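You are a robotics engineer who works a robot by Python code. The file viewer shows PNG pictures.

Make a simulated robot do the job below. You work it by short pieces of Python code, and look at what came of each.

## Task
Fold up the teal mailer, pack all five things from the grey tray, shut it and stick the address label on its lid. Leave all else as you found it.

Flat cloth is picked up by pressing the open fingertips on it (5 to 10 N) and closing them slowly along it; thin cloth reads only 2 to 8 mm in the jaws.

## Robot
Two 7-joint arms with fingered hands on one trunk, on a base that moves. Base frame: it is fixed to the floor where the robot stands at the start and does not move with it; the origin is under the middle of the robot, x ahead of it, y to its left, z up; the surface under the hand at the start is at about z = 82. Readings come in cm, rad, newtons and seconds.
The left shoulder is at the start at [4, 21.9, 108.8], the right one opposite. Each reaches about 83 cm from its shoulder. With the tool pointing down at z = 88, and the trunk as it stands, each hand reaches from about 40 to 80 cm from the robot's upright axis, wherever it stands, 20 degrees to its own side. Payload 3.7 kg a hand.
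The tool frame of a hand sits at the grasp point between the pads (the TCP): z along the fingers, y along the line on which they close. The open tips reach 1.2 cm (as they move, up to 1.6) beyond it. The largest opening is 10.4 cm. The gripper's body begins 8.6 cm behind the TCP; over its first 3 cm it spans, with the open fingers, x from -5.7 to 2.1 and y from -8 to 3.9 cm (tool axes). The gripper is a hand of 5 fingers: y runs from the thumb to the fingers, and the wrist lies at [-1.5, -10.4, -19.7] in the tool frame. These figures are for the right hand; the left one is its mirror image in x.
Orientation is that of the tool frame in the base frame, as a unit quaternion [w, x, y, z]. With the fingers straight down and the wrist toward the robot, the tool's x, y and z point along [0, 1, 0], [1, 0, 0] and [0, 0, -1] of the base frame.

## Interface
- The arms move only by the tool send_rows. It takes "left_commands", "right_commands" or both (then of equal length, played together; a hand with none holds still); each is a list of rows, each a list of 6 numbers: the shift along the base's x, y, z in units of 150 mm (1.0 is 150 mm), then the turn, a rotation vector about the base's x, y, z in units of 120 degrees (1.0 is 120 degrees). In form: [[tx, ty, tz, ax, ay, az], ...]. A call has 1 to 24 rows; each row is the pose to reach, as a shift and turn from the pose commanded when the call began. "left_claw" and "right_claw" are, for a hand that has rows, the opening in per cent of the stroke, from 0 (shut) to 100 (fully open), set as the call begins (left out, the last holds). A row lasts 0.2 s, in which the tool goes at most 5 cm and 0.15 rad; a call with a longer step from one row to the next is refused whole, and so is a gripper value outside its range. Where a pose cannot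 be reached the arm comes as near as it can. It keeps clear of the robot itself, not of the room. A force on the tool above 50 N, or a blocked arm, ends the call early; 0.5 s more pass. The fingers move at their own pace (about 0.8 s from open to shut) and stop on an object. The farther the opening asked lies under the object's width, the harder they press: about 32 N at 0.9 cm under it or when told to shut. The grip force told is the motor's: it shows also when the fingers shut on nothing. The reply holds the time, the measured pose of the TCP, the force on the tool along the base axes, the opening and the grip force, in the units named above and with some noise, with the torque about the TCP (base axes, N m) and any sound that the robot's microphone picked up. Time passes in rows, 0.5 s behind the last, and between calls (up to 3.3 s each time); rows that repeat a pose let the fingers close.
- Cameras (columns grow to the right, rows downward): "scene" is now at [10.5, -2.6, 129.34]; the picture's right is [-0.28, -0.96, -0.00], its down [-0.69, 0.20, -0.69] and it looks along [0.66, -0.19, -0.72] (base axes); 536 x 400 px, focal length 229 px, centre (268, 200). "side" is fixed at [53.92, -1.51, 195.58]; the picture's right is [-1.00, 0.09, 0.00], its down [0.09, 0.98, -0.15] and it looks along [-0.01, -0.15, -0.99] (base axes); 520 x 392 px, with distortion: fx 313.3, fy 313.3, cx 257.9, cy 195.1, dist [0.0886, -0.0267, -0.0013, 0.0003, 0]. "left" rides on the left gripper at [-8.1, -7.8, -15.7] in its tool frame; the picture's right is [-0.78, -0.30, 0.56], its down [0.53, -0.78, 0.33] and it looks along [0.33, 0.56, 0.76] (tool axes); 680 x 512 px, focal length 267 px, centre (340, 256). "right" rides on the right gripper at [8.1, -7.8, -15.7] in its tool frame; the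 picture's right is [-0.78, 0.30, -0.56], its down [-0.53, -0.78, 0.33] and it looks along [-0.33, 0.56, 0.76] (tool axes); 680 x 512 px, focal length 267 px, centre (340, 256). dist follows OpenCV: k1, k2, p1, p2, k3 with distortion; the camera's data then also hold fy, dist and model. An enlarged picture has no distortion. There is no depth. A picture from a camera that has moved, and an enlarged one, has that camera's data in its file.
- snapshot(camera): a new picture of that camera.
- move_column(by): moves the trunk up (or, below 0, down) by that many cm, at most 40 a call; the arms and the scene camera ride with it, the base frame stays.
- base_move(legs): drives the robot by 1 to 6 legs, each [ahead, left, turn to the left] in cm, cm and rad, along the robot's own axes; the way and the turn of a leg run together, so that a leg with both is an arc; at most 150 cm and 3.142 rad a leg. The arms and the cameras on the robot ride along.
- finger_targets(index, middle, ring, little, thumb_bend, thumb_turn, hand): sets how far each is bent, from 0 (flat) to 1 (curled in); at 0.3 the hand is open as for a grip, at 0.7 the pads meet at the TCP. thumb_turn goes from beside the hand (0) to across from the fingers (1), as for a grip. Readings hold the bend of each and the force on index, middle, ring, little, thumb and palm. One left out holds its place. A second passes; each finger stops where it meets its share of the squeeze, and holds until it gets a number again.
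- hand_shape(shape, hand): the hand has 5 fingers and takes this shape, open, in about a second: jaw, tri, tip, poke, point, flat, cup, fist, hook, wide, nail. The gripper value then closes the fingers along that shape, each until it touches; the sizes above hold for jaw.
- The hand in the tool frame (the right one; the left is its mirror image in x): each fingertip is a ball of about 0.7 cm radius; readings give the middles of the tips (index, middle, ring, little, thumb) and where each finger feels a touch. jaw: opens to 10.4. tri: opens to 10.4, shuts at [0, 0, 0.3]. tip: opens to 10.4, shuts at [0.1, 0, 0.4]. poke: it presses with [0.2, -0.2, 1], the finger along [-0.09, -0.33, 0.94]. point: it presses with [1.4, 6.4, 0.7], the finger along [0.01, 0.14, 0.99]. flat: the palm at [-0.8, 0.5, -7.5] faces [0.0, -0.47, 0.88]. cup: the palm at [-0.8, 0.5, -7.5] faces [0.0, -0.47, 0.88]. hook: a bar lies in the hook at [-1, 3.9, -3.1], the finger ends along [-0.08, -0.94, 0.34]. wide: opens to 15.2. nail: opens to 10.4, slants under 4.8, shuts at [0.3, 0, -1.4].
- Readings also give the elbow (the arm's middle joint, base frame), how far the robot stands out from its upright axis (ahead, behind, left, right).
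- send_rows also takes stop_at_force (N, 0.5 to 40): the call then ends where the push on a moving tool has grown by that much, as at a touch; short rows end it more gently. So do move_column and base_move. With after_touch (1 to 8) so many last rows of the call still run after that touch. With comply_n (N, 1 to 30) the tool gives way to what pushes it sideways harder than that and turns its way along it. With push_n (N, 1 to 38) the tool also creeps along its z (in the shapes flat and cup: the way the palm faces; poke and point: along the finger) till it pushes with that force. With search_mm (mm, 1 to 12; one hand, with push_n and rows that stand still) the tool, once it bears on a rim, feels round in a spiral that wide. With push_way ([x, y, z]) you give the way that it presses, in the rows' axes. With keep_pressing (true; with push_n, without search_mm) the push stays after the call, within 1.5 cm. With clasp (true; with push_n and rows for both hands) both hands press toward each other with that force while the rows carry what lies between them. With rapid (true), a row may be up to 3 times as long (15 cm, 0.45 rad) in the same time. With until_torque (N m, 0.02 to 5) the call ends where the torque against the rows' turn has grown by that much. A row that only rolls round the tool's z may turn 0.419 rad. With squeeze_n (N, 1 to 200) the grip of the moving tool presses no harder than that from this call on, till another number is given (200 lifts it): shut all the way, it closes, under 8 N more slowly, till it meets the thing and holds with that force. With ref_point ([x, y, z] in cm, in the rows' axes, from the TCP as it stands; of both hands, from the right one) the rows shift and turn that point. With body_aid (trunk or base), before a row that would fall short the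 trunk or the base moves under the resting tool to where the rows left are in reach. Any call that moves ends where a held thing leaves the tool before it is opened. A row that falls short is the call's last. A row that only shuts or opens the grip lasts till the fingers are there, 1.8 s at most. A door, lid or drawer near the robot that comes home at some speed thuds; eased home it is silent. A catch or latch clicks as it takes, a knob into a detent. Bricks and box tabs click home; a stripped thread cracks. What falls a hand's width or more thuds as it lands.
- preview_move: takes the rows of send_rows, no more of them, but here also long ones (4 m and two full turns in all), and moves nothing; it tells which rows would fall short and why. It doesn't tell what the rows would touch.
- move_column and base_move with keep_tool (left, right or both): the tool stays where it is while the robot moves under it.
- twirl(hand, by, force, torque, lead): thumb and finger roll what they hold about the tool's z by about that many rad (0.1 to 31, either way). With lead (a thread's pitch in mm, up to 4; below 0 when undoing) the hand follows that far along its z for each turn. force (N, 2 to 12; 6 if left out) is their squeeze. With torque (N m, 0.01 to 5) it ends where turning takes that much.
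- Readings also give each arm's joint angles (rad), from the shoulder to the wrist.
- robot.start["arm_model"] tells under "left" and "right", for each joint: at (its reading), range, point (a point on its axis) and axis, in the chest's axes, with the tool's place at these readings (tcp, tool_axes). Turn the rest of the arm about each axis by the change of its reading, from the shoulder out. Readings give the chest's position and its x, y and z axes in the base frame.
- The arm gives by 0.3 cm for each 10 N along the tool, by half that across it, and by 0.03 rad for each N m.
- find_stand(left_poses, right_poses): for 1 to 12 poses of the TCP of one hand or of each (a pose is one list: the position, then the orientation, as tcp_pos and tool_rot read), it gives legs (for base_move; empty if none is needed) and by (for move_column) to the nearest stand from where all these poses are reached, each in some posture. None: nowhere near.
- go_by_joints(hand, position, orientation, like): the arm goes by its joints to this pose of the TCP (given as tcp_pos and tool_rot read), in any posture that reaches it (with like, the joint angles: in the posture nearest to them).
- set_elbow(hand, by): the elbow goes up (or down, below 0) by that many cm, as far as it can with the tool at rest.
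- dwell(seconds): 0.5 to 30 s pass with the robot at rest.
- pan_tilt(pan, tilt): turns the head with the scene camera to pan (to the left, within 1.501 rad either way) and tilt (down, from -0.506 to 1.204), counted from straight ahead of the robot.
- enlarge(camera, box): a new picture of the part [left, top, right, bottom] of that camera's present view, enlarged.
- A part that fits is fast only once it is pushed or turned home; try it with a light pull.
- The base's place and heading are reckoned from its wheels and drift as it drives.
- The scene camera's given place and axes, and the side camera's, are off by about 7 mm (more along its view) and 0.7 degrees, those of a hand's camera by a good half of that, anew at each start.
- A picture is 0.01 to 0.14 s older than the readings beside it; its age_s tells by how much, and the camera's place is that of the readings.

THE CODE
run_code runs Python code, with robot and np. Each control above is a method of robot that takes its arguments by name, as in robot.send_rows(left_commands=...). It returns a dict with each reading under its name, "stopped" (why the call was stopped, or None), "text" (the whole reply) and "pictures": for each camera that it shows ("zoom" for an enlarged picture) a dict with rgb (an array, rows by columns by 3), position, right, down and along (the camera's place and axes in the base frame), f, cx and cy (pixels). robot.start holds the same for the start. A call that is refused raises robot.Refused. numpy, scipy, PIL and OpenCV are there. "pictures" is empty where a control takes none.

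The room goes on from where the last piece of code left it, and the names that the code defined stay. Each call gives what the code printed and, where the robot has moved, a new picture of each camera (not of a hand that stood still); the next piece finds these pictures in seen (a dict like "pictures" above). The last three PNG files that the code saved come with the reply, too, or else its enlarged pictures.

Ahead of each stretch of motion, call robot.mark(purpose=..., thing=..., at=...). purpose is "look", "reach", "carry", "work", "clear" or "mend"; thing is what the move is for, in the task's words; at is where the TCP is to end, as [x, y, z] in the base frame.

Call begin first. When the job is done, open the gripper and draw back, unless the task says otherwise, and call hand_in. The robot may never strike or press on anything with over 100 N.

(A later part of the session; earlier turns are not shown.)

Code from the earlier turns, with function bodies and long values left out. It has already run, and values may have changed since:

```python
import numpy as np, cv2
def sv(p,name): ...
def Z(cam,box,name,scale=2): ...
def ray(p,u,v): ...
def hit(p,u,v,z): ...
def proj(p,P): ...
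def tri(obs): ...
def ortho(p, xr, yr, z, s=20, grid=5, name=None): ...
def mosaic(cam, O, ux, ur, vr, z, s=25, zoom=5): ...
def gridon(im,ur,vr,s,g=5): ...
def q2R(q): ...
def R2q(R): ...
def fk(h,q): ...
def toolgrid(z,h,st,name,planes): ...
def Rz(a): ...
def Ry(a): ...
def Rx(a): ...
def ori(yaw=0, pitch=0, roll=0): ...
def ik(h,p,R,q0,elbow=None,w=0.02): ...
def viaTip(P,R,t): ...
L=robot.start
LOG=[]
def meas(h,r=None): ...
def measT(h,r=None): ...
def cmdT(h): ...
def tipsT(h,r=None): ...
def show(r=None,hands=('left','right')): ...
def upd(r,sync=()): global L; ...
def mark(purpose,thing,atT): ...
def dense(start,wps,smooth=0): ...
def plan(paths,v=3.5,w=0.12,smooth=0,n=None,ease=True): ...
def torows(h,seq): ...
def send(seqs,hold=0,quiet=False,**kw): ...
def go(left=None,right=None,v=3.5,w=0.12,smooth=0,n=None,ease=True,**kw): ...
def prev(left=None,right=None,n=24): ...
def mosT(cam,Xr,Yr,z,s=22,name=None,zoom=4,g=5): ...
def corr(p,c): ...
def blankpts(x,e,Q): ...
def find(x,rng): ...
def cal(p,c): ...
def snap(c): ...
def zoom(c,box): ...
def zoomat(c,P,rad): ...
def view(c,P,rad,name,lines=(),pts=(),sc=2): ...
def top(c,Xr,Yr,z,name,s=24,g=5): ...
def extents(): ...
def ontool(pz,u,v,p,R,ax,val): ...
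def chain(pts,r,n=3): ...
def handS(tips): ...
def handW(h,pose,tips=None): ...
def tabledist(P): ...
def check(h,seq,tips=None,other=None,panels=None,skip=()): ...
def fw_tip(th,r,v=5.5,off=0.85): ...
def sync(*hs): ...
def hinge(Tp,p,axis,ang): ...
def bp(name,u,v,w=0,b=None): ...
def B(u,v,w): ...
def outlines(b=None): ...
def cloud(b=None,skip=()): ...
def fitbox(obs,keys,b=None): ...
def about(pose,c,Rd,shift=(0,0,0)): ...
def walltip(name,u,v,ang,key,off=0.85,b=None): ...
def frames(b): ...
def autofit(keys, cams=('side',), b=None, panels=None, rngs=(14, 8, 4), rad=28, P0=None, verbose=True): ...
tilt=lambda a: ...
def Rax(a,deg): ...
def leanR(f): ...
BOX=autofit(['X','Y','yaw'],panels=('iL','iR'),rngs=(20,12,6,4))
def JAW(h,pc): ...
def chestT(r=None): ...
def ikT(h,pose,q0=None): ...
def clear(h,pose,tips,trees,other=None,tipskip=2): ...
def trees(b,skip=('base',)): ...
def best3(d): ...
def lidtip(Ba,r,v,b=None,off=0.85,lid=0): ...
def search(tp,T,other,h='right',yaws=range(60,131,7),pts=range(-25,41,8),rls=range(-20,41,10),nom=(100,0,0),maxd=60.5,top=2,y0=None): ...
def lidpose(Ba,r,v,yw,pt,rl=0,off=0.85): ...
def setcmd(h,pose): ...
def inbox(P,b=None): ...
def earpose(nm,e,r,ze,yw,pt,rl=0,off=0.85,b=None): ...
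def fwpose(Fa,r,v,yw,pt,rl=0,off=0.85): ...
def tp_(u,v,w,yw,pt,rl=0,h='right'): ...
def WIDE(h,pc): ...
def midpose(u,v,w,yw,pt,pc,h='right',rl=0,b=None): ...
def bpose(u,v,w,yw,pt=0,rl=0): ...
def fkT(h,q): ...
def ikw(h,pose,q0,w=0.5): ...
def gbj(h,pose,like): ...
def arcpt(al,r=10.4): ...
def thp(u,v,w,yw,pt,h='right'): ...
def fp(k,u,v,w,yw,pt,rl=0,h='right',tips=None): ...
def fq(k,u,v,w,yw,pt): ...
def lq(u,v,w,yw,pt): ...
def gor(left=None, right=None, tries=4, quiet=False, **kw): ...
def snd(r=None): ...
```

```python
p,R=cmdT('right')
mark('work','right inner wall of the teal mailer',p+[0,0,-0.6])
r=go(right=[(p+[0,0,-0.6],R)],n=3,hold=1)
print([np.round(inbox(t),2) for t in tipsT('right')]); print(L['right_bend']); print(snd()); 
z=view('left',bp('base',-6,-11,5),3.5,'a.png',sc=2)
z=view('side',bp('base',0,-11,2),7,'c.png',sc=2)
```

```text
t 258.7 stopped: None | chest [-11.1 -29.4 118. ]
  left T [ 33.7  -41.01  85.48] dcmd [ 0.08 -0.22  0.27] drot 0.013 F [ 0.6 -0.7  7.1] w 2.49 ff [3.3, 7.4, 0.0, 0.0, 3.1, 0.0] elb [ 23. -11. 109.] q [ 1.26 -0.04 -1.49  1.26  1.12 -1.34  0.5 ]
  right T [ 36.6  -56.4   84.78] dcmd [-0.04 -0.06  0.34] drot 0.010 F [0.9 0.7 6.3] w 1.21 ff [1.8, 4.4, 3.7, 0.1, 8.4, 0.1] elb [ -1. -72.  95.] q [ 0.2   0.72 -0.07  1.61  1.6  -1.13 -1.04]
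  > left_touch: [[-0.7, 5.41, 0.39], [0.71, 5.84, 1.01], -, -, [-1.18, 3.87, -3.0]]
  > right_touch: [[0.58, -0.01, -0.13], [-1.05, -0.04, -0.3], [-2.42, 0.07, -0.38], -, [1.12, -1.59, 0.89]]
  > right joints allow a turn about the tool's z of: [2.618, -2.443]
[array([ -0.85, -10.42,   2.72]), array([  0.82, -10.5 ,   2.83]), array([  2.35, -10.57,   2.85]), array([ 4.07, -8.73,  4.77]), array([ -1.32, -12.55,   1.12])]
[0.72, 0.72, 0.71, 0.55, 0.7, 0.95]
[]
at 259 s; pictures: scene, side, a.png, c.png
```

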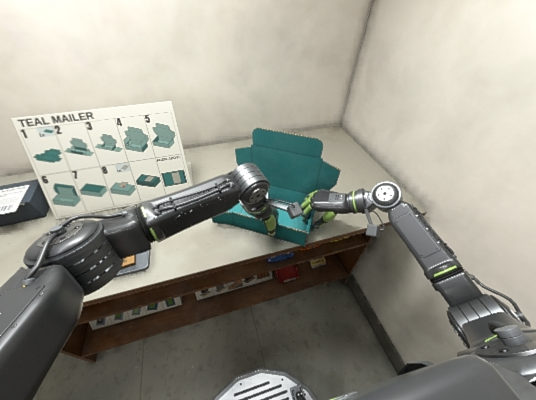

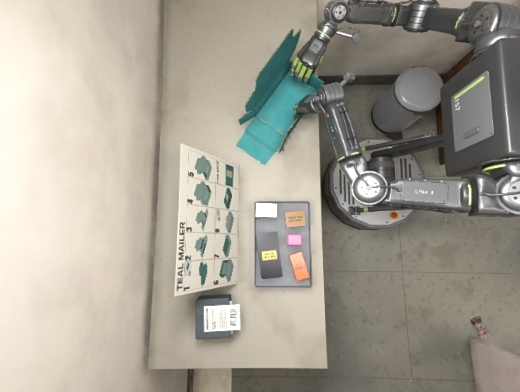

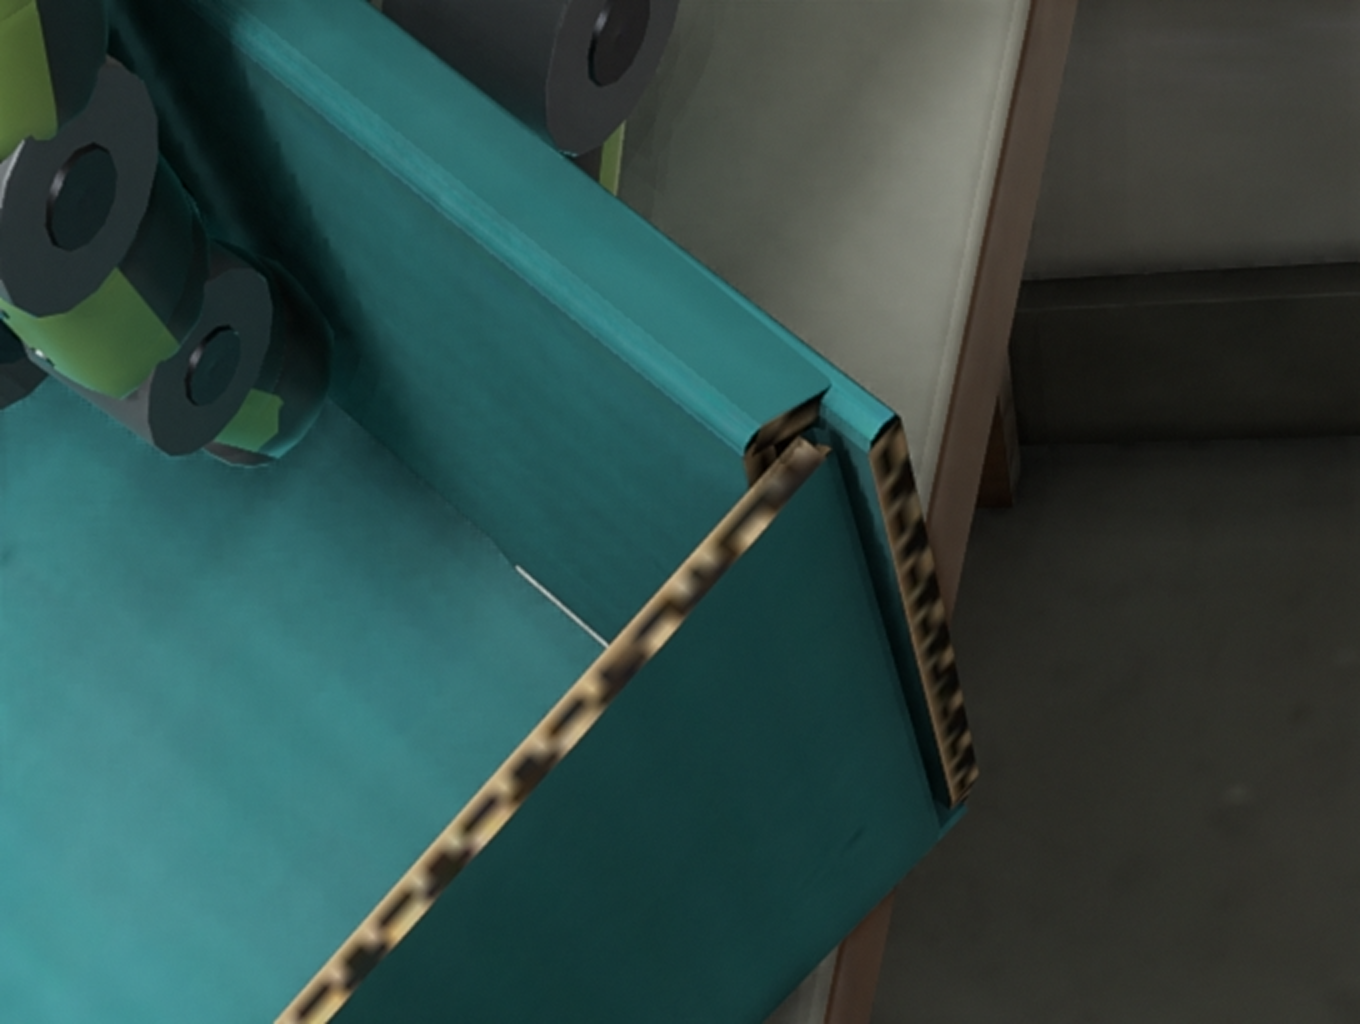

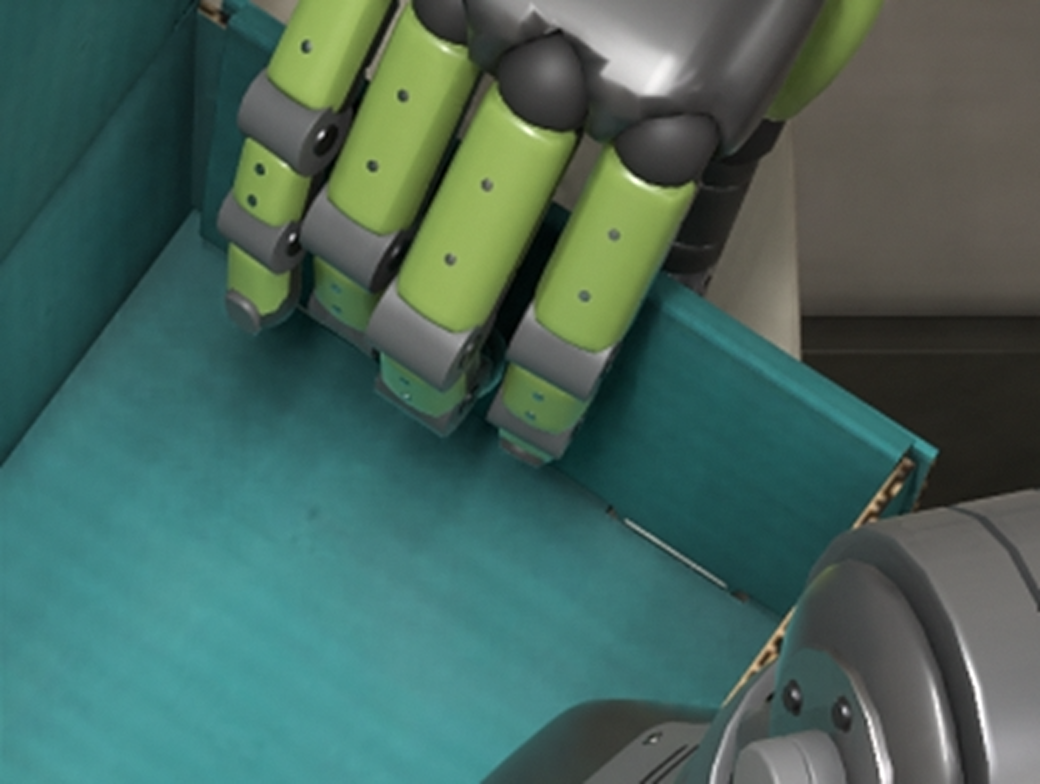

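```python
p,R=cmdT('right')
r=go(right=[(p+[0,0,-0.3],R)],n=1,squeeze_n=32,quiet=True); print(snd(),r['stopped'])
r=upd(robot.finger_targets(index=.86,middle=.86,ring=.76,thumb_bend=.85,hand='right')); show()
print([np.round(inbox(t),2) for t in tipsT('right')]); print(L['right_bend']); print(snd()); 
z=view('left',bp('base',-6,-11,5),3.5,'a.png',sc=2)
z=view('side',bp('base',0,-11,2),7,'c.png',sc=2)
```

```text
[] None
t 260.6 stopped: None | chest [-10.9 -29.5 118.2]
  left T [ 33.68 -41.12  85.62] dcmd [ 0.06 -0.33  0.41] drot 0.015 F [ 3.2 -2.4  6.2] w 2.49 ff [4.3, 7.5, 0.6, 0.1, 2.2, 0.0] elb [ 23. -11. 109.] q [ 1.26 -0.04 -1.49  1.26  1.12 -1.34  0.5 ]
  right T [ 36.72 -56.43  84.51] dcmd [ 0.07 -0.09  0.37] drot 0.018 F [0.9 3.2 8. ] w 0.88 ff [6.4, 10.1, 10.7, 0.0, 24.2, 0.1] elb [ -1. -72.  95.] q [ 0.2   0.72 -0.07  1.61  1.59 -1.14 -1.04]
  > left_touch: [[-0.69, 5.55, 0.35], [0.68, 6.04, 1.02], [2.59, 4.78, 0.25], -, [-1.2, 3.98, -2.96]]
  > right_touch: [[0.72, -0.15, -0.33], [-1.01, -0.2, -0.59], [-2.6, -0.3, -0.69], -, [1.13, -1.58, 0.76]]
[array([ -0.72, -10.77,   2.46]), array([  0.94, -10.84,   2.71]), array([  2.5 , -10.92,   2.79]), array([ 4.17, -8.65,  4.49]), array([ -1.18, -12.61,   0.92])]
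[0.73, 0.74, 0.73, 0.55, 0.7, 0.96]
[]
at 261 s; pictures: scene, side, a.png, c.png
```

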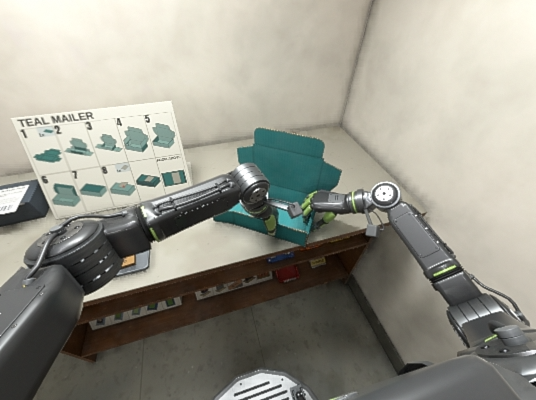

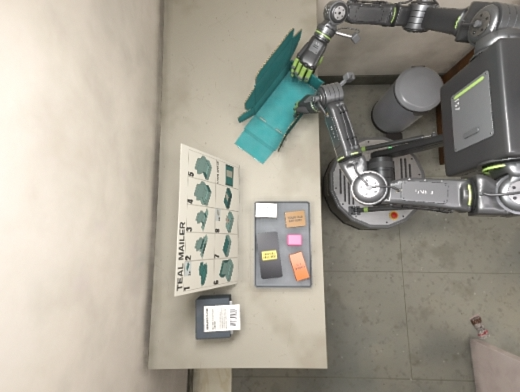

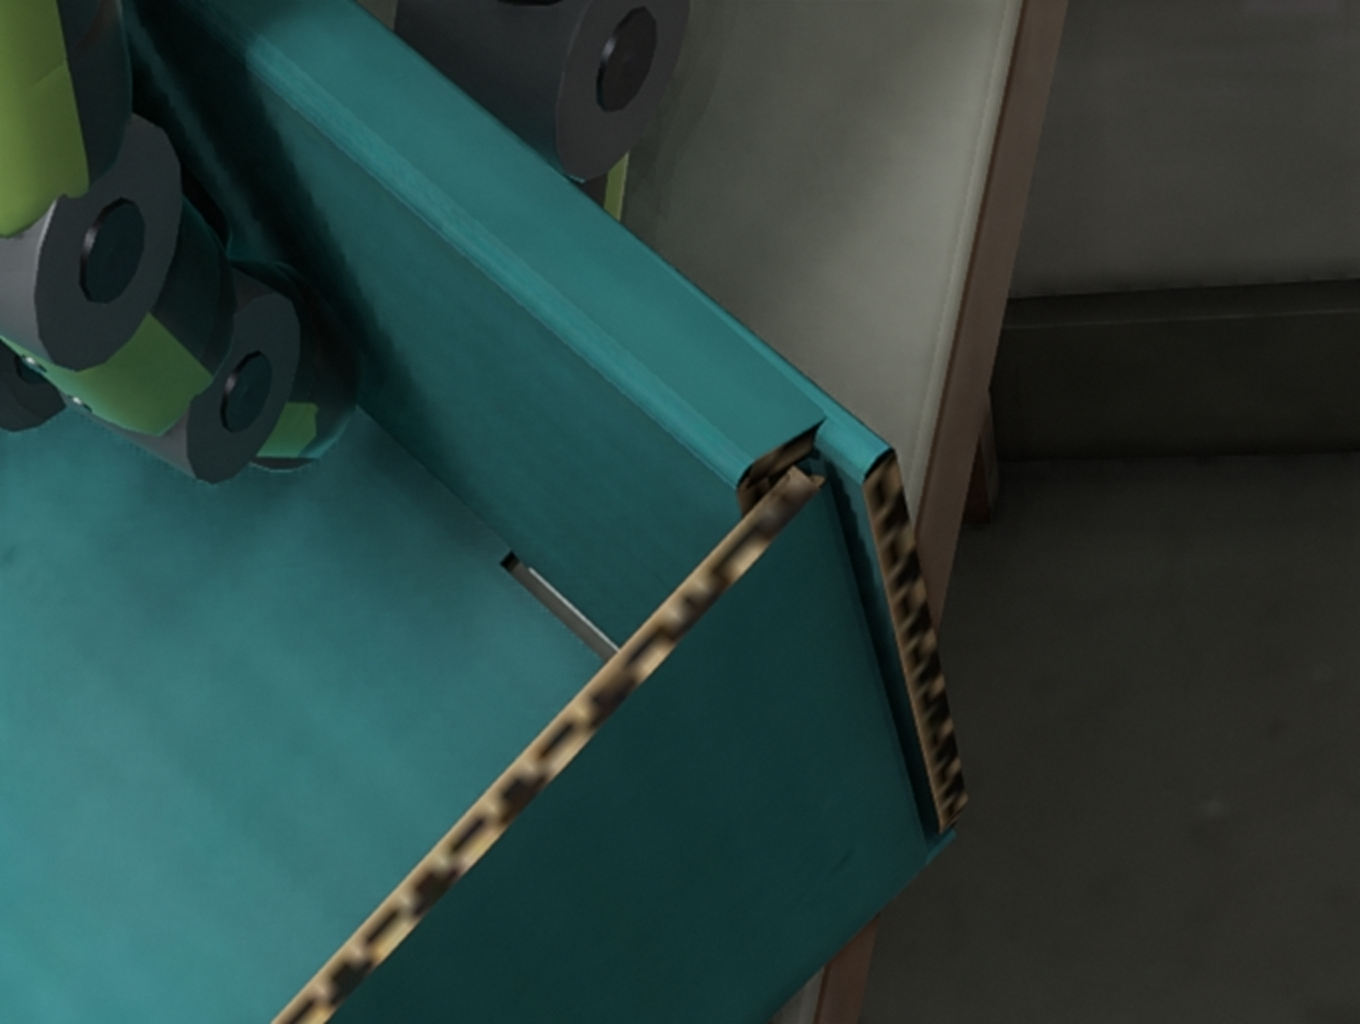

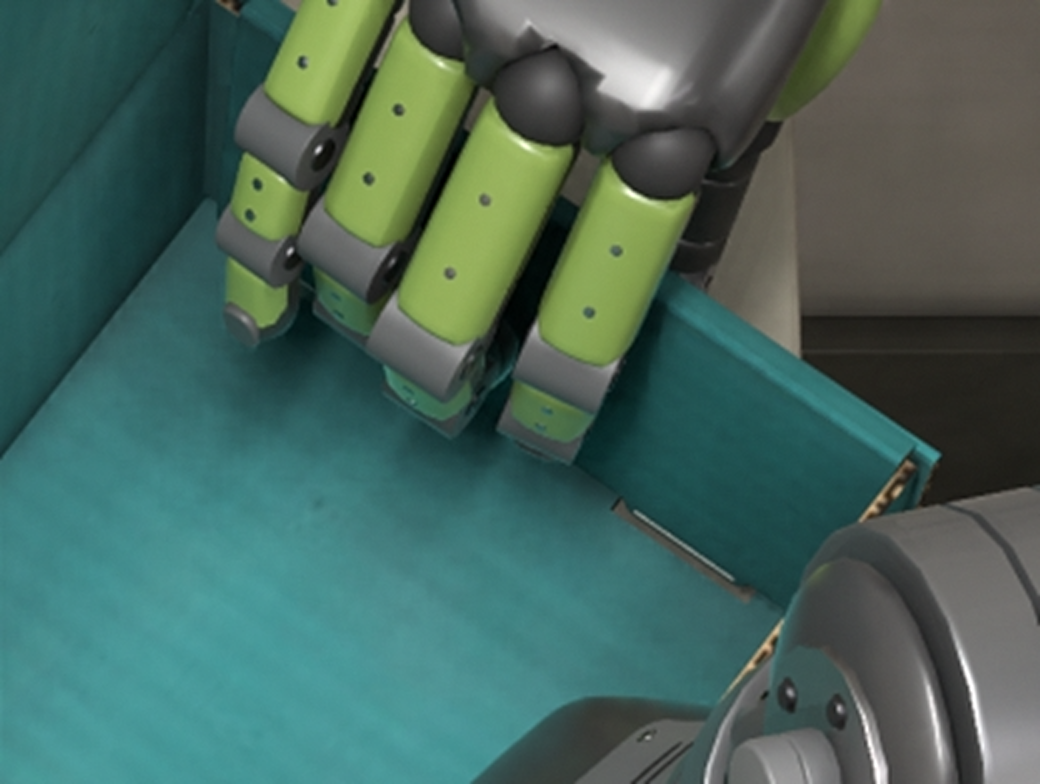

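```python
ks=set()
for l in LOG: ks|=set(l.keys())
print(ks-set(L.keys()))
for l in LOG[-5:]: print([k for k in l.keys() if k not in LOG[-8]], l['text'][:80].replace('\n',' | '))
for l in LOG:
    for k in l:
        if k in ('sound','sounds','heard'): print(l['time_s'],l[k])
z=view('left',bp('base',-3.5,-11,0.3),1.6,'a.png',sc=2)
z=view('scene',bp('base',-3,-11,3),5,'b.png',sc=2)
z=view('right',bp('base',0,-11.3,3),9,'c.png',sc=2)
```

```text
{'stopped in row 7 (right hand)', 'stopped in row 6 (right hand)', 'right_still pressing with', 'left_still pressing with', "left joints allow a turn about the tool's z of", 'stopped in row 4 (left hand)', 'stopped in row 2 (right hand)', 'right hand out of reach, approached as far as the arm can', "right joints allow a turn about the tool's z of"}
['left_mean force', 'right_mean force'] time_s: 256.4 | left_tcp_pos: [29.7, -43.72, 85.52] | left_tool_rot: [-0.187, 0.925,
['left_mean force', 'right_mean force'] time_s: 257.4 | left_tcp_pos: [29.85, -43.91, 85.47] | left_tool_rot: [-0.186, 0.926
[] time_s: 258.7 | left_tcp_pos: [29.84, -43.9, 85.48] | left_tool_rot: [-0.186, 0.926,
[] time_s: 259.6 | left_tcp_pos: [29.85, -43.89, 85.48] | left_tool_rot: [-0.186, 0.926
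['left_mean force', 'right_mean force'] time_s: 260.6 | left_tcp_pos: [29.81, -44.0, 85.62] | left_tool_rot: [-0.185, 0.926,
at 261 s; pictures: a.png, b.png, c.png
```

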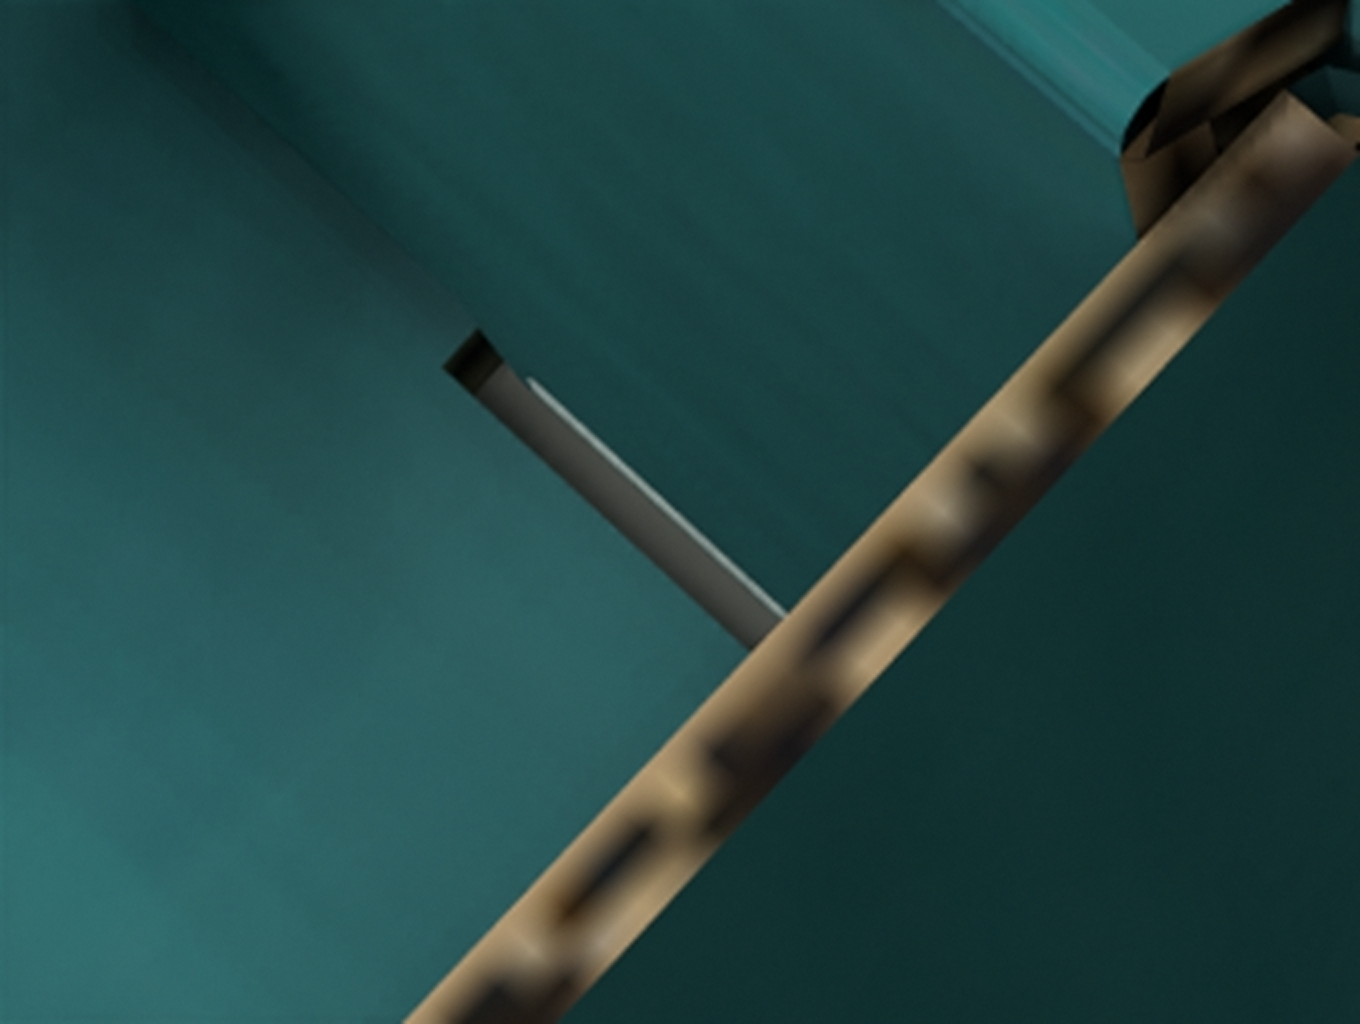

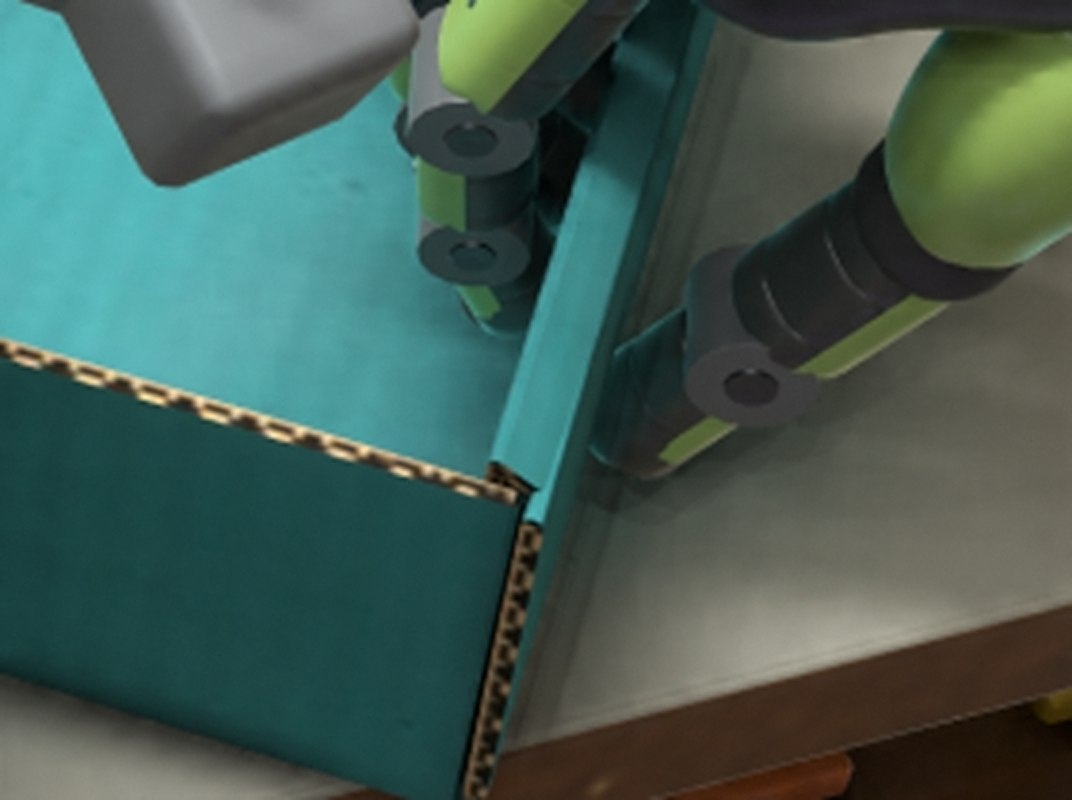

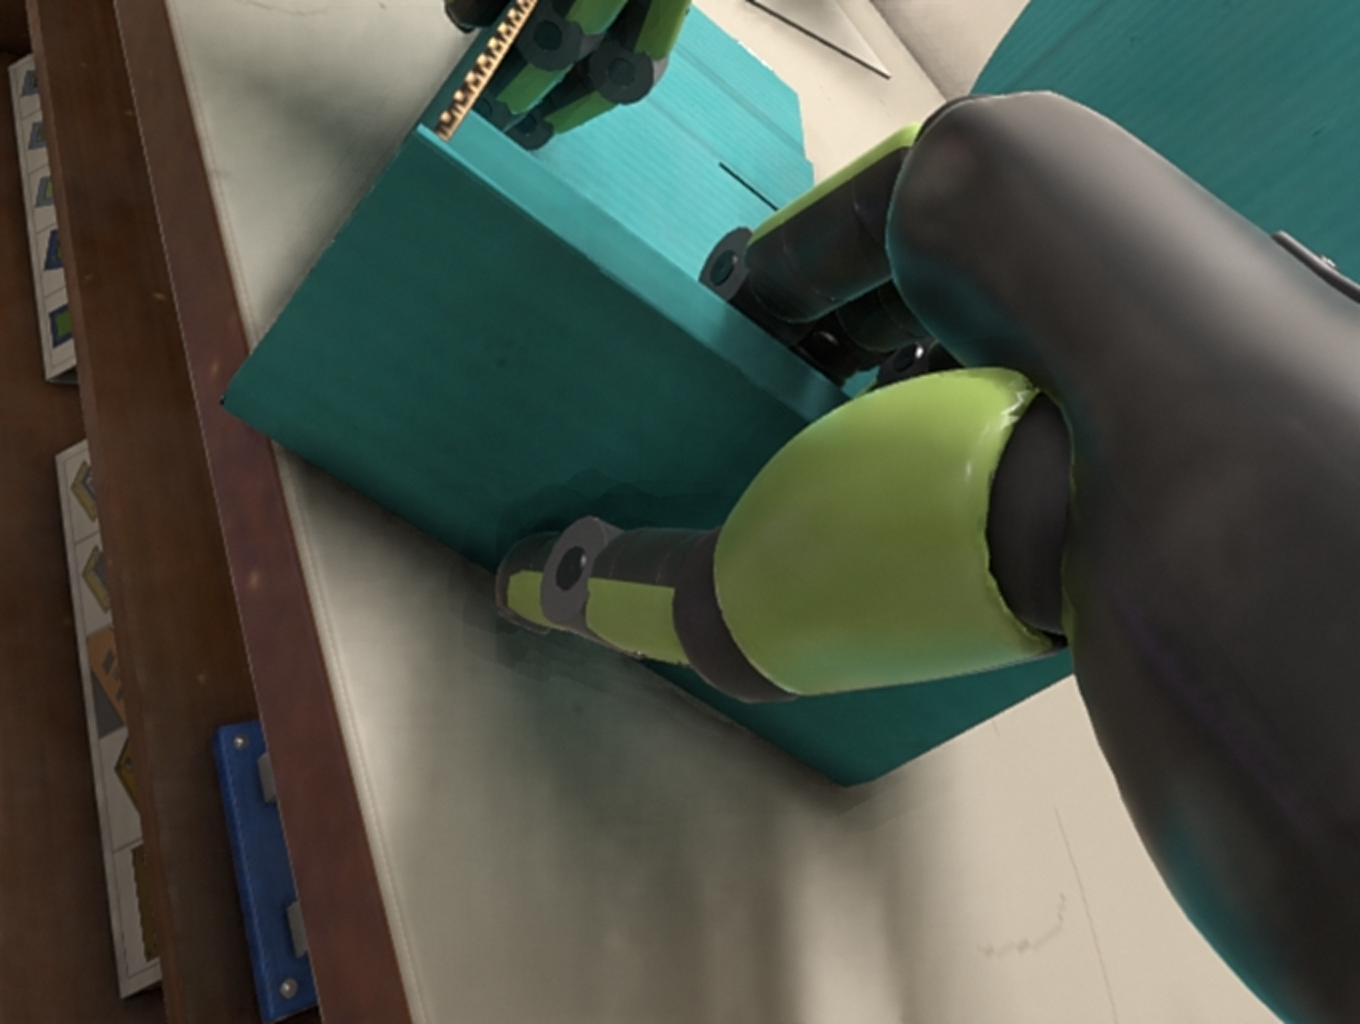

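```python
b=dict(BOX,tR=70,iR=110,sR=90,B=88,F=90)
res=autofit(('X','Y','yaw','B','lid'),('side',),b,panels=('iL','dL','dR','tuck','eBL'))
print(res if not isinstance(res,tuple) else res[0])
```

```text
{'X': 43.05, 'Y': -48.18, 'yaw': -36.39, 'B': 85.12, 'lid': 5.73} [94] med res 0.20
{'X': 43.04946733722661, 'Y': -48.17983726727279, 'yaw': -36.38611462231539, 'tilt': 0.0, 'F': 90, 'B': 85.12473552521938, 'lid': 5.732132220763456, 'tuck': 0.0, 'dL': 0.6812133129911585, 'dR': 0.0, 'eFL': -16, 'eFR': 91, 'eBL': -27, 'eBR': 91, 'sL': 0.0, 'sR': 90, 'tL': 0.0, 'tR': 70, 'iL': 0.0, 'iR': 110, 'Z': 0, 'pitch': 0, 'roll': 0.0}
at 261 s; pictures: 719_zoom.png
```

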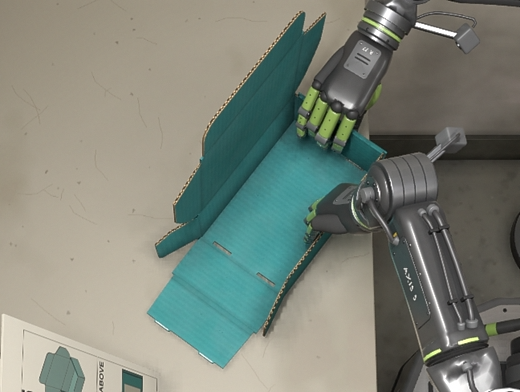

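```python
BOX.update(res)
print([np.round(inbox(t),2) for t in tipsT('right')])
z=view('left',bp('base',-5,-11,5),6,'a.png',lines=outlines(),sc=2)
print(JAW('left',88)); print(JAW('right',88))
pL,RL=cmdT('left'); print(np.round(RL,2), np.round(inbox(pL),2))
```

```text
[array([ -0.81, -10.29,   2.46]), array([  0.85, -10.29,   2.71]), array([  2.42, -10.31,   2.79]), array([ 3.99, -7.97,  4.49]), array([ -1.2 , -12.14,   0.92])]
[[-0.6    5.276  0.312]
 [ 1.1    5.276  0.4  ]
 [ 2.788  5.376  0.   ]
 [ 4.288  5.136 -1.816]
 [-0.    -5.376  0.212]]
[[ 0.6    5.276  0.312]
 [-1.1    5.276  0.4  ]
 [-2.788  5.376  0.   ]
 [-4.288  5.136 -1.816]
 [ 0.    -5.376  0.212]]
[[ 0.72  0.64 -0.26]
 [ 0.69 -0.66  0.29]
 [ 0.02 -0.39 -0.92]] [-11.98   0.35   2.99]
at 261 s; pictures: a.png
```

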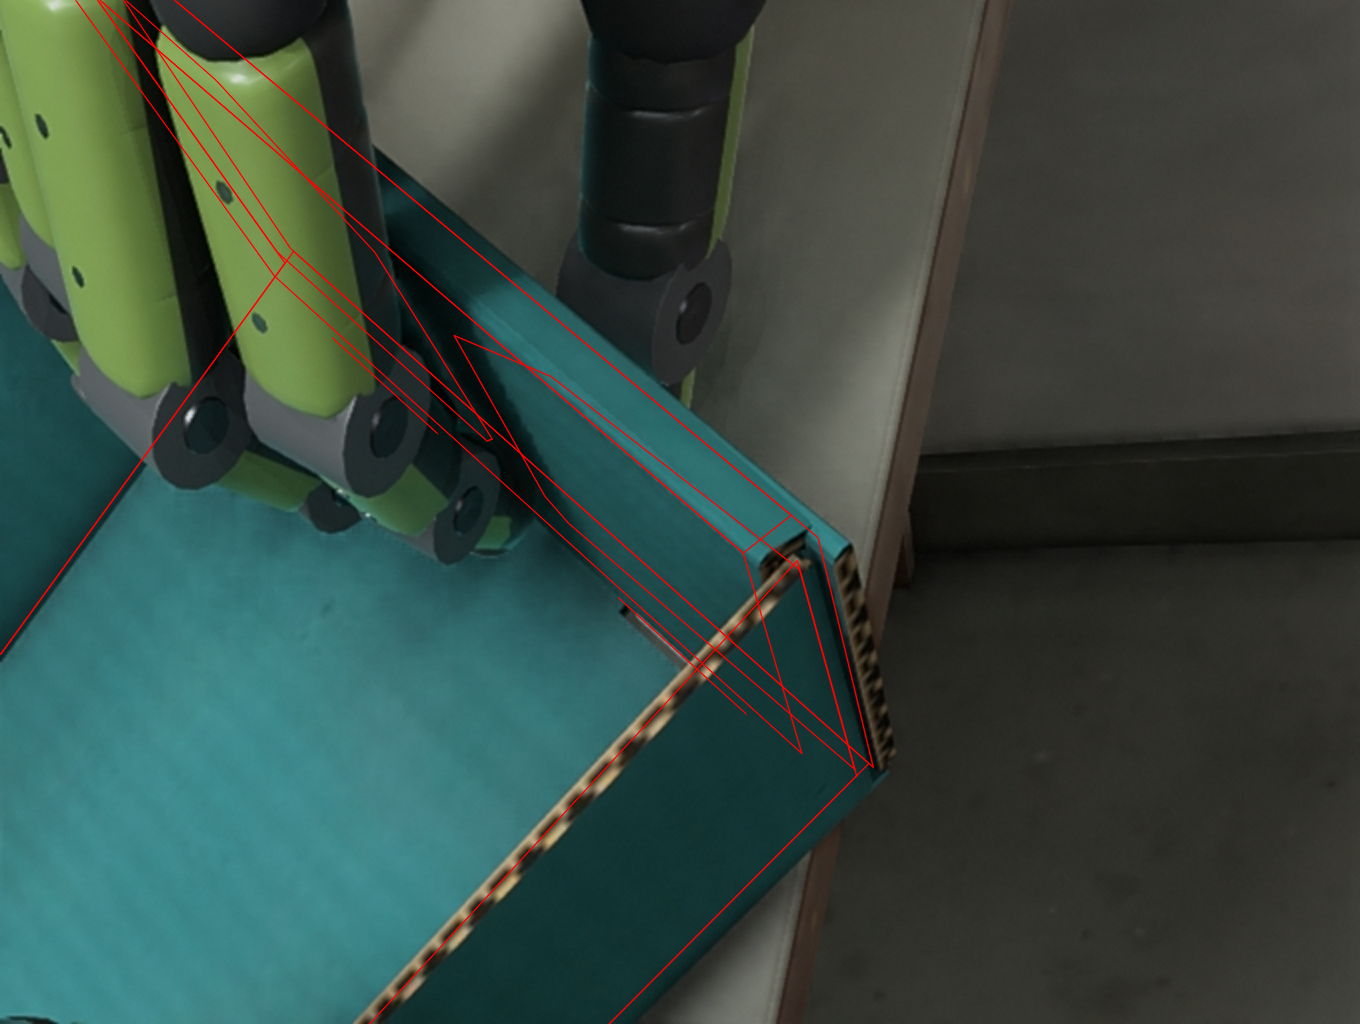

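```python
TJ=JAW('right',88)
oth=handW('right',measT('right'))
tr=trees(BOX)
for yw in (-25,-10,0,10):
  for pt in (-20,-10,0,10):
    ps=fp(1,-4.3,-10.85,7.4,yw,pt,0,'left',TJ)
    q,e,pts,mg=ikT('left',ps)
    print(yw,pt,'e',np.round(e,2),'mg',np.round(mg,2),best3(clear('left',ps,JAW('left',88),tr,oth)), np.round(q,2))
```

```text
-25 -20 e 0.01 mg 0.11 other -0.7, iR 0.0, tR 0.0 [ 1.45 -0.29 -1.57  1.09  1.36 -1.27  0.34]
-25 -10 e 0.0 mg 0.25 other -0.1, iR 0.0, tR 0.0 [ 1.38 -0.16 -1.55  1.33  1.17 -1.15  0.46]
-25 0 e 0.0 mg 0.36 iR 0.0, tR 0.0, sR 0.3 [ 1.27 -0.05 -1.51  1.5   0.94 -1.05  0.55]
-25 10 e 0.0 mg 0.44 iR 0.0, tR 0.0, sR 0.3 [ 1.12  0.04 -1.46  1.62  0.71 -0.95  0.58]
-10 -20 e 0.01 mg 0.08 other -0.4, iR 0.0, tR 0.0 [ 1.46 -0.32 -1.58  1.11  1.28 -1.31  0.66]
-10 -10 e 0.0 mg 0.2 iR 0.0, tR 0.0, other 0.2 [ 1.39 -0.2  -1.57  1.35  1.05 -1.23  0.82]
-10 0 e 0.0 mg 0.29 iR 0.0, tR 0.0, sR 0.3 [ 1.28 -0.12 -1.55  1.53  0.77 -1.19  0.93]
-10 10 e 0.0 mg 0.36 iR 0.0, tR 0.0, sR 0.3 [ 1.12 -0.04 -1.52  1.65  0.48 -1.15  0.98]
0 -20 e 0.01 mg 0.05 other -0.4, iR 0.0, tR 0.0 [ 1.46 -0.35 -1.59  1.1   1.25 -1.34  0.85]
0 -10 e 0.0 mg 0.15 iR 0.0, tR 0.0, other 0.2 [ 1.39 -0.25 -1.59  1.34  1.   -1.3   1.03]
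0 0 e 0.0 mg 0.22 iR 0.0, tR 0.0, sR 0.3 [ 1.29 -0.18 -1.58  1.51  0.71 -1.29  1.14]
0 10 e 0.0 mg 0.28 iR 0.0, tR 0.0, sR 0.3 [ 1.13 -0.13 -1.56  1.63  0.39 -1.3   1.18]
10 -20 e 0.01 mg 0.01 other -0.4, iR 0.0, tR 0.0 [ 1.46 -0.39 -1.6   1.07  1.22 -1.38  1.04]
10 -10 e 0.01 mg 0.09 iR 0.0, tR 0.0, other 0.2 [ 1.4  -0.31 -1.6   1.3   0.97 -1.37  1.21]
10 0 e 0.01 mg 0.14 iR 0.0, tR 0.0, sR 0.3 [ 1.3  -0.26 -1.61  1.46  0.68 -1.4   1.32]
10 10 e 0.0 mg 0.18 iR 0.0, tR 0.0, sR 0.3 [ 1.14 -0.22 -1.59  1.56  0.35 -1.44  1.35]
at 261 s; pictures: none, as the robot has not moved
```

```python
pL,RL=measT('left')
tgt=fp(1,-4.9,-10.85,7.9,-15,0,0,'left',TJ)
pathL=[(pL+[0,0,1.0]+0.4*np.array([np.cos(np.radians(BOX['yaw'])),np.sin(np.radians(BOX['yaw'])),0]),RL),fp(1,-5.4,-0.3,6.5,-9,-17,0,'left',TJ),fp(1,-5.2,-4.5,9.0,-12,-9,0,'left',TJ),fp(1,-4.9,-9.8,9.0,-15,-1,0,'left',TJ),tgt]
sq=plan({'left':pathL},v=3.0,smooth=1)
q=None
for ps in sq['left']:
    q,e,pts,mg=ikT('left',ps,q); c=clear('left',ps,JAW('left',88),tr,oth)
    print(np.round(inbox(ps[0]+ps[1]@JAW('left',88)[1]),1),round(e,2),round(mg,2),best3(c),'other %.1f'%c['other'])
```

```text
[-6.6  0.4  2. ] 0.0 0.35 F -0.3, table 1.3, eFL 6.9 other 7.2
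[-5.8 -0.   4.9] 0.0 0.37 F 0.4, table 4.2, other 6.9 other 6.9
[-5.3 -1.6  7.3] 0.0 0.39 F 1.4, other 5.8, tR 6.6 other 5.8
[-5.2 -4.4  8.8] 0.0 0.39 F 2.5, other 4.1, tR 4.9 other 4.1
[-5.  -7.2  9. ] 0.0 0.37 other 2.6, F 2.7, tR 3.2 other 2.6
[ -4.9 -10.    8.7] 0.0 0.34 tR 1.4, iR 1.4, other 1.4 other 1.4
[ -4.9 -10.9   7.9] 0.0 0.33 tR 0.5, iR 0.5, sR 0.8 other 1.2
at 261 s; pictures: none, as the robot has not moved
```

```python
mark('reach','top of the right side wall of the teal mailer',tgt[0])
r=gor(left=pathL,v=3.0,smooth=1,left_claw=88)
print([np.round(inbox(t),2) for t in tipsT('left')]);print([np.round(inbox(t),2) for t in tipsT('right')]); print(snd())
z=view('scene',bp('base',-3,-11,5),7,'a.png',sc=2)
z=view('right',bp('base',-4,-11.3,6),6,'b.png',sc=2)
z=view('left',bp('base',-4,-11.3,6),6,'c.png',sc=2)
```

```text
t 262.5 stopped: None | chest [-10.9 -29.6 118. ]
  left T [ 28.32 -50.75  90.32] dcmd [-0.2  -0.18 -0.2 ] drot 0.010 F [-0.5 -0.7 -0.6] w 8.86 ff [0.0, 0.0, 0.0, 0.0, 0.0, 0.1] elb [ 23. -12. 110.] q [ 1.29 -0.08 -1.55  1.57  0.84 -1.15  0.84]
  right T [ 36.75 -56.39  84.27] dcmd [ 0.1  -0.05  0.13] drot 0.002 F [0.2 0.7 3.3] w 0.5 ff [8.2, 9.2, 0.1, 0.0, 15.8, 0.0] elb [ -1. -72.  95.] q [ 0.19  0.72 -0.06  1.61  1.59 -1.12 -1.04]
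  > right_touch: [[0.74, -0.5, -0.27], [-0.56, -0.93, -0.21], -, -, [1.12, -1.4, 0.46]]
  > left joints allow a turn about the tool's z of: [1.571, -1.047]
[array([ -5.42, -12.83,   7.63]), array([ -4.95, -11.23,   7.72]), array([-4.39, -9.65,  8.08]), array([-4.04, -8.03,  9.72]), array([-15.37,  -9.46,   7.81])]
[array([ -0.84, -10.53,   2.22]), array([  0.8 , -10.92,   2.77]), array([  2.42, -11.12,   2.83]), array([ 4.03, -8.  ,  4.28]), array([ -1.31, -11.92,   0.73])]
[]
at 262 s; pictures: scene, right, left, side, a.png, b.png, c.png
```

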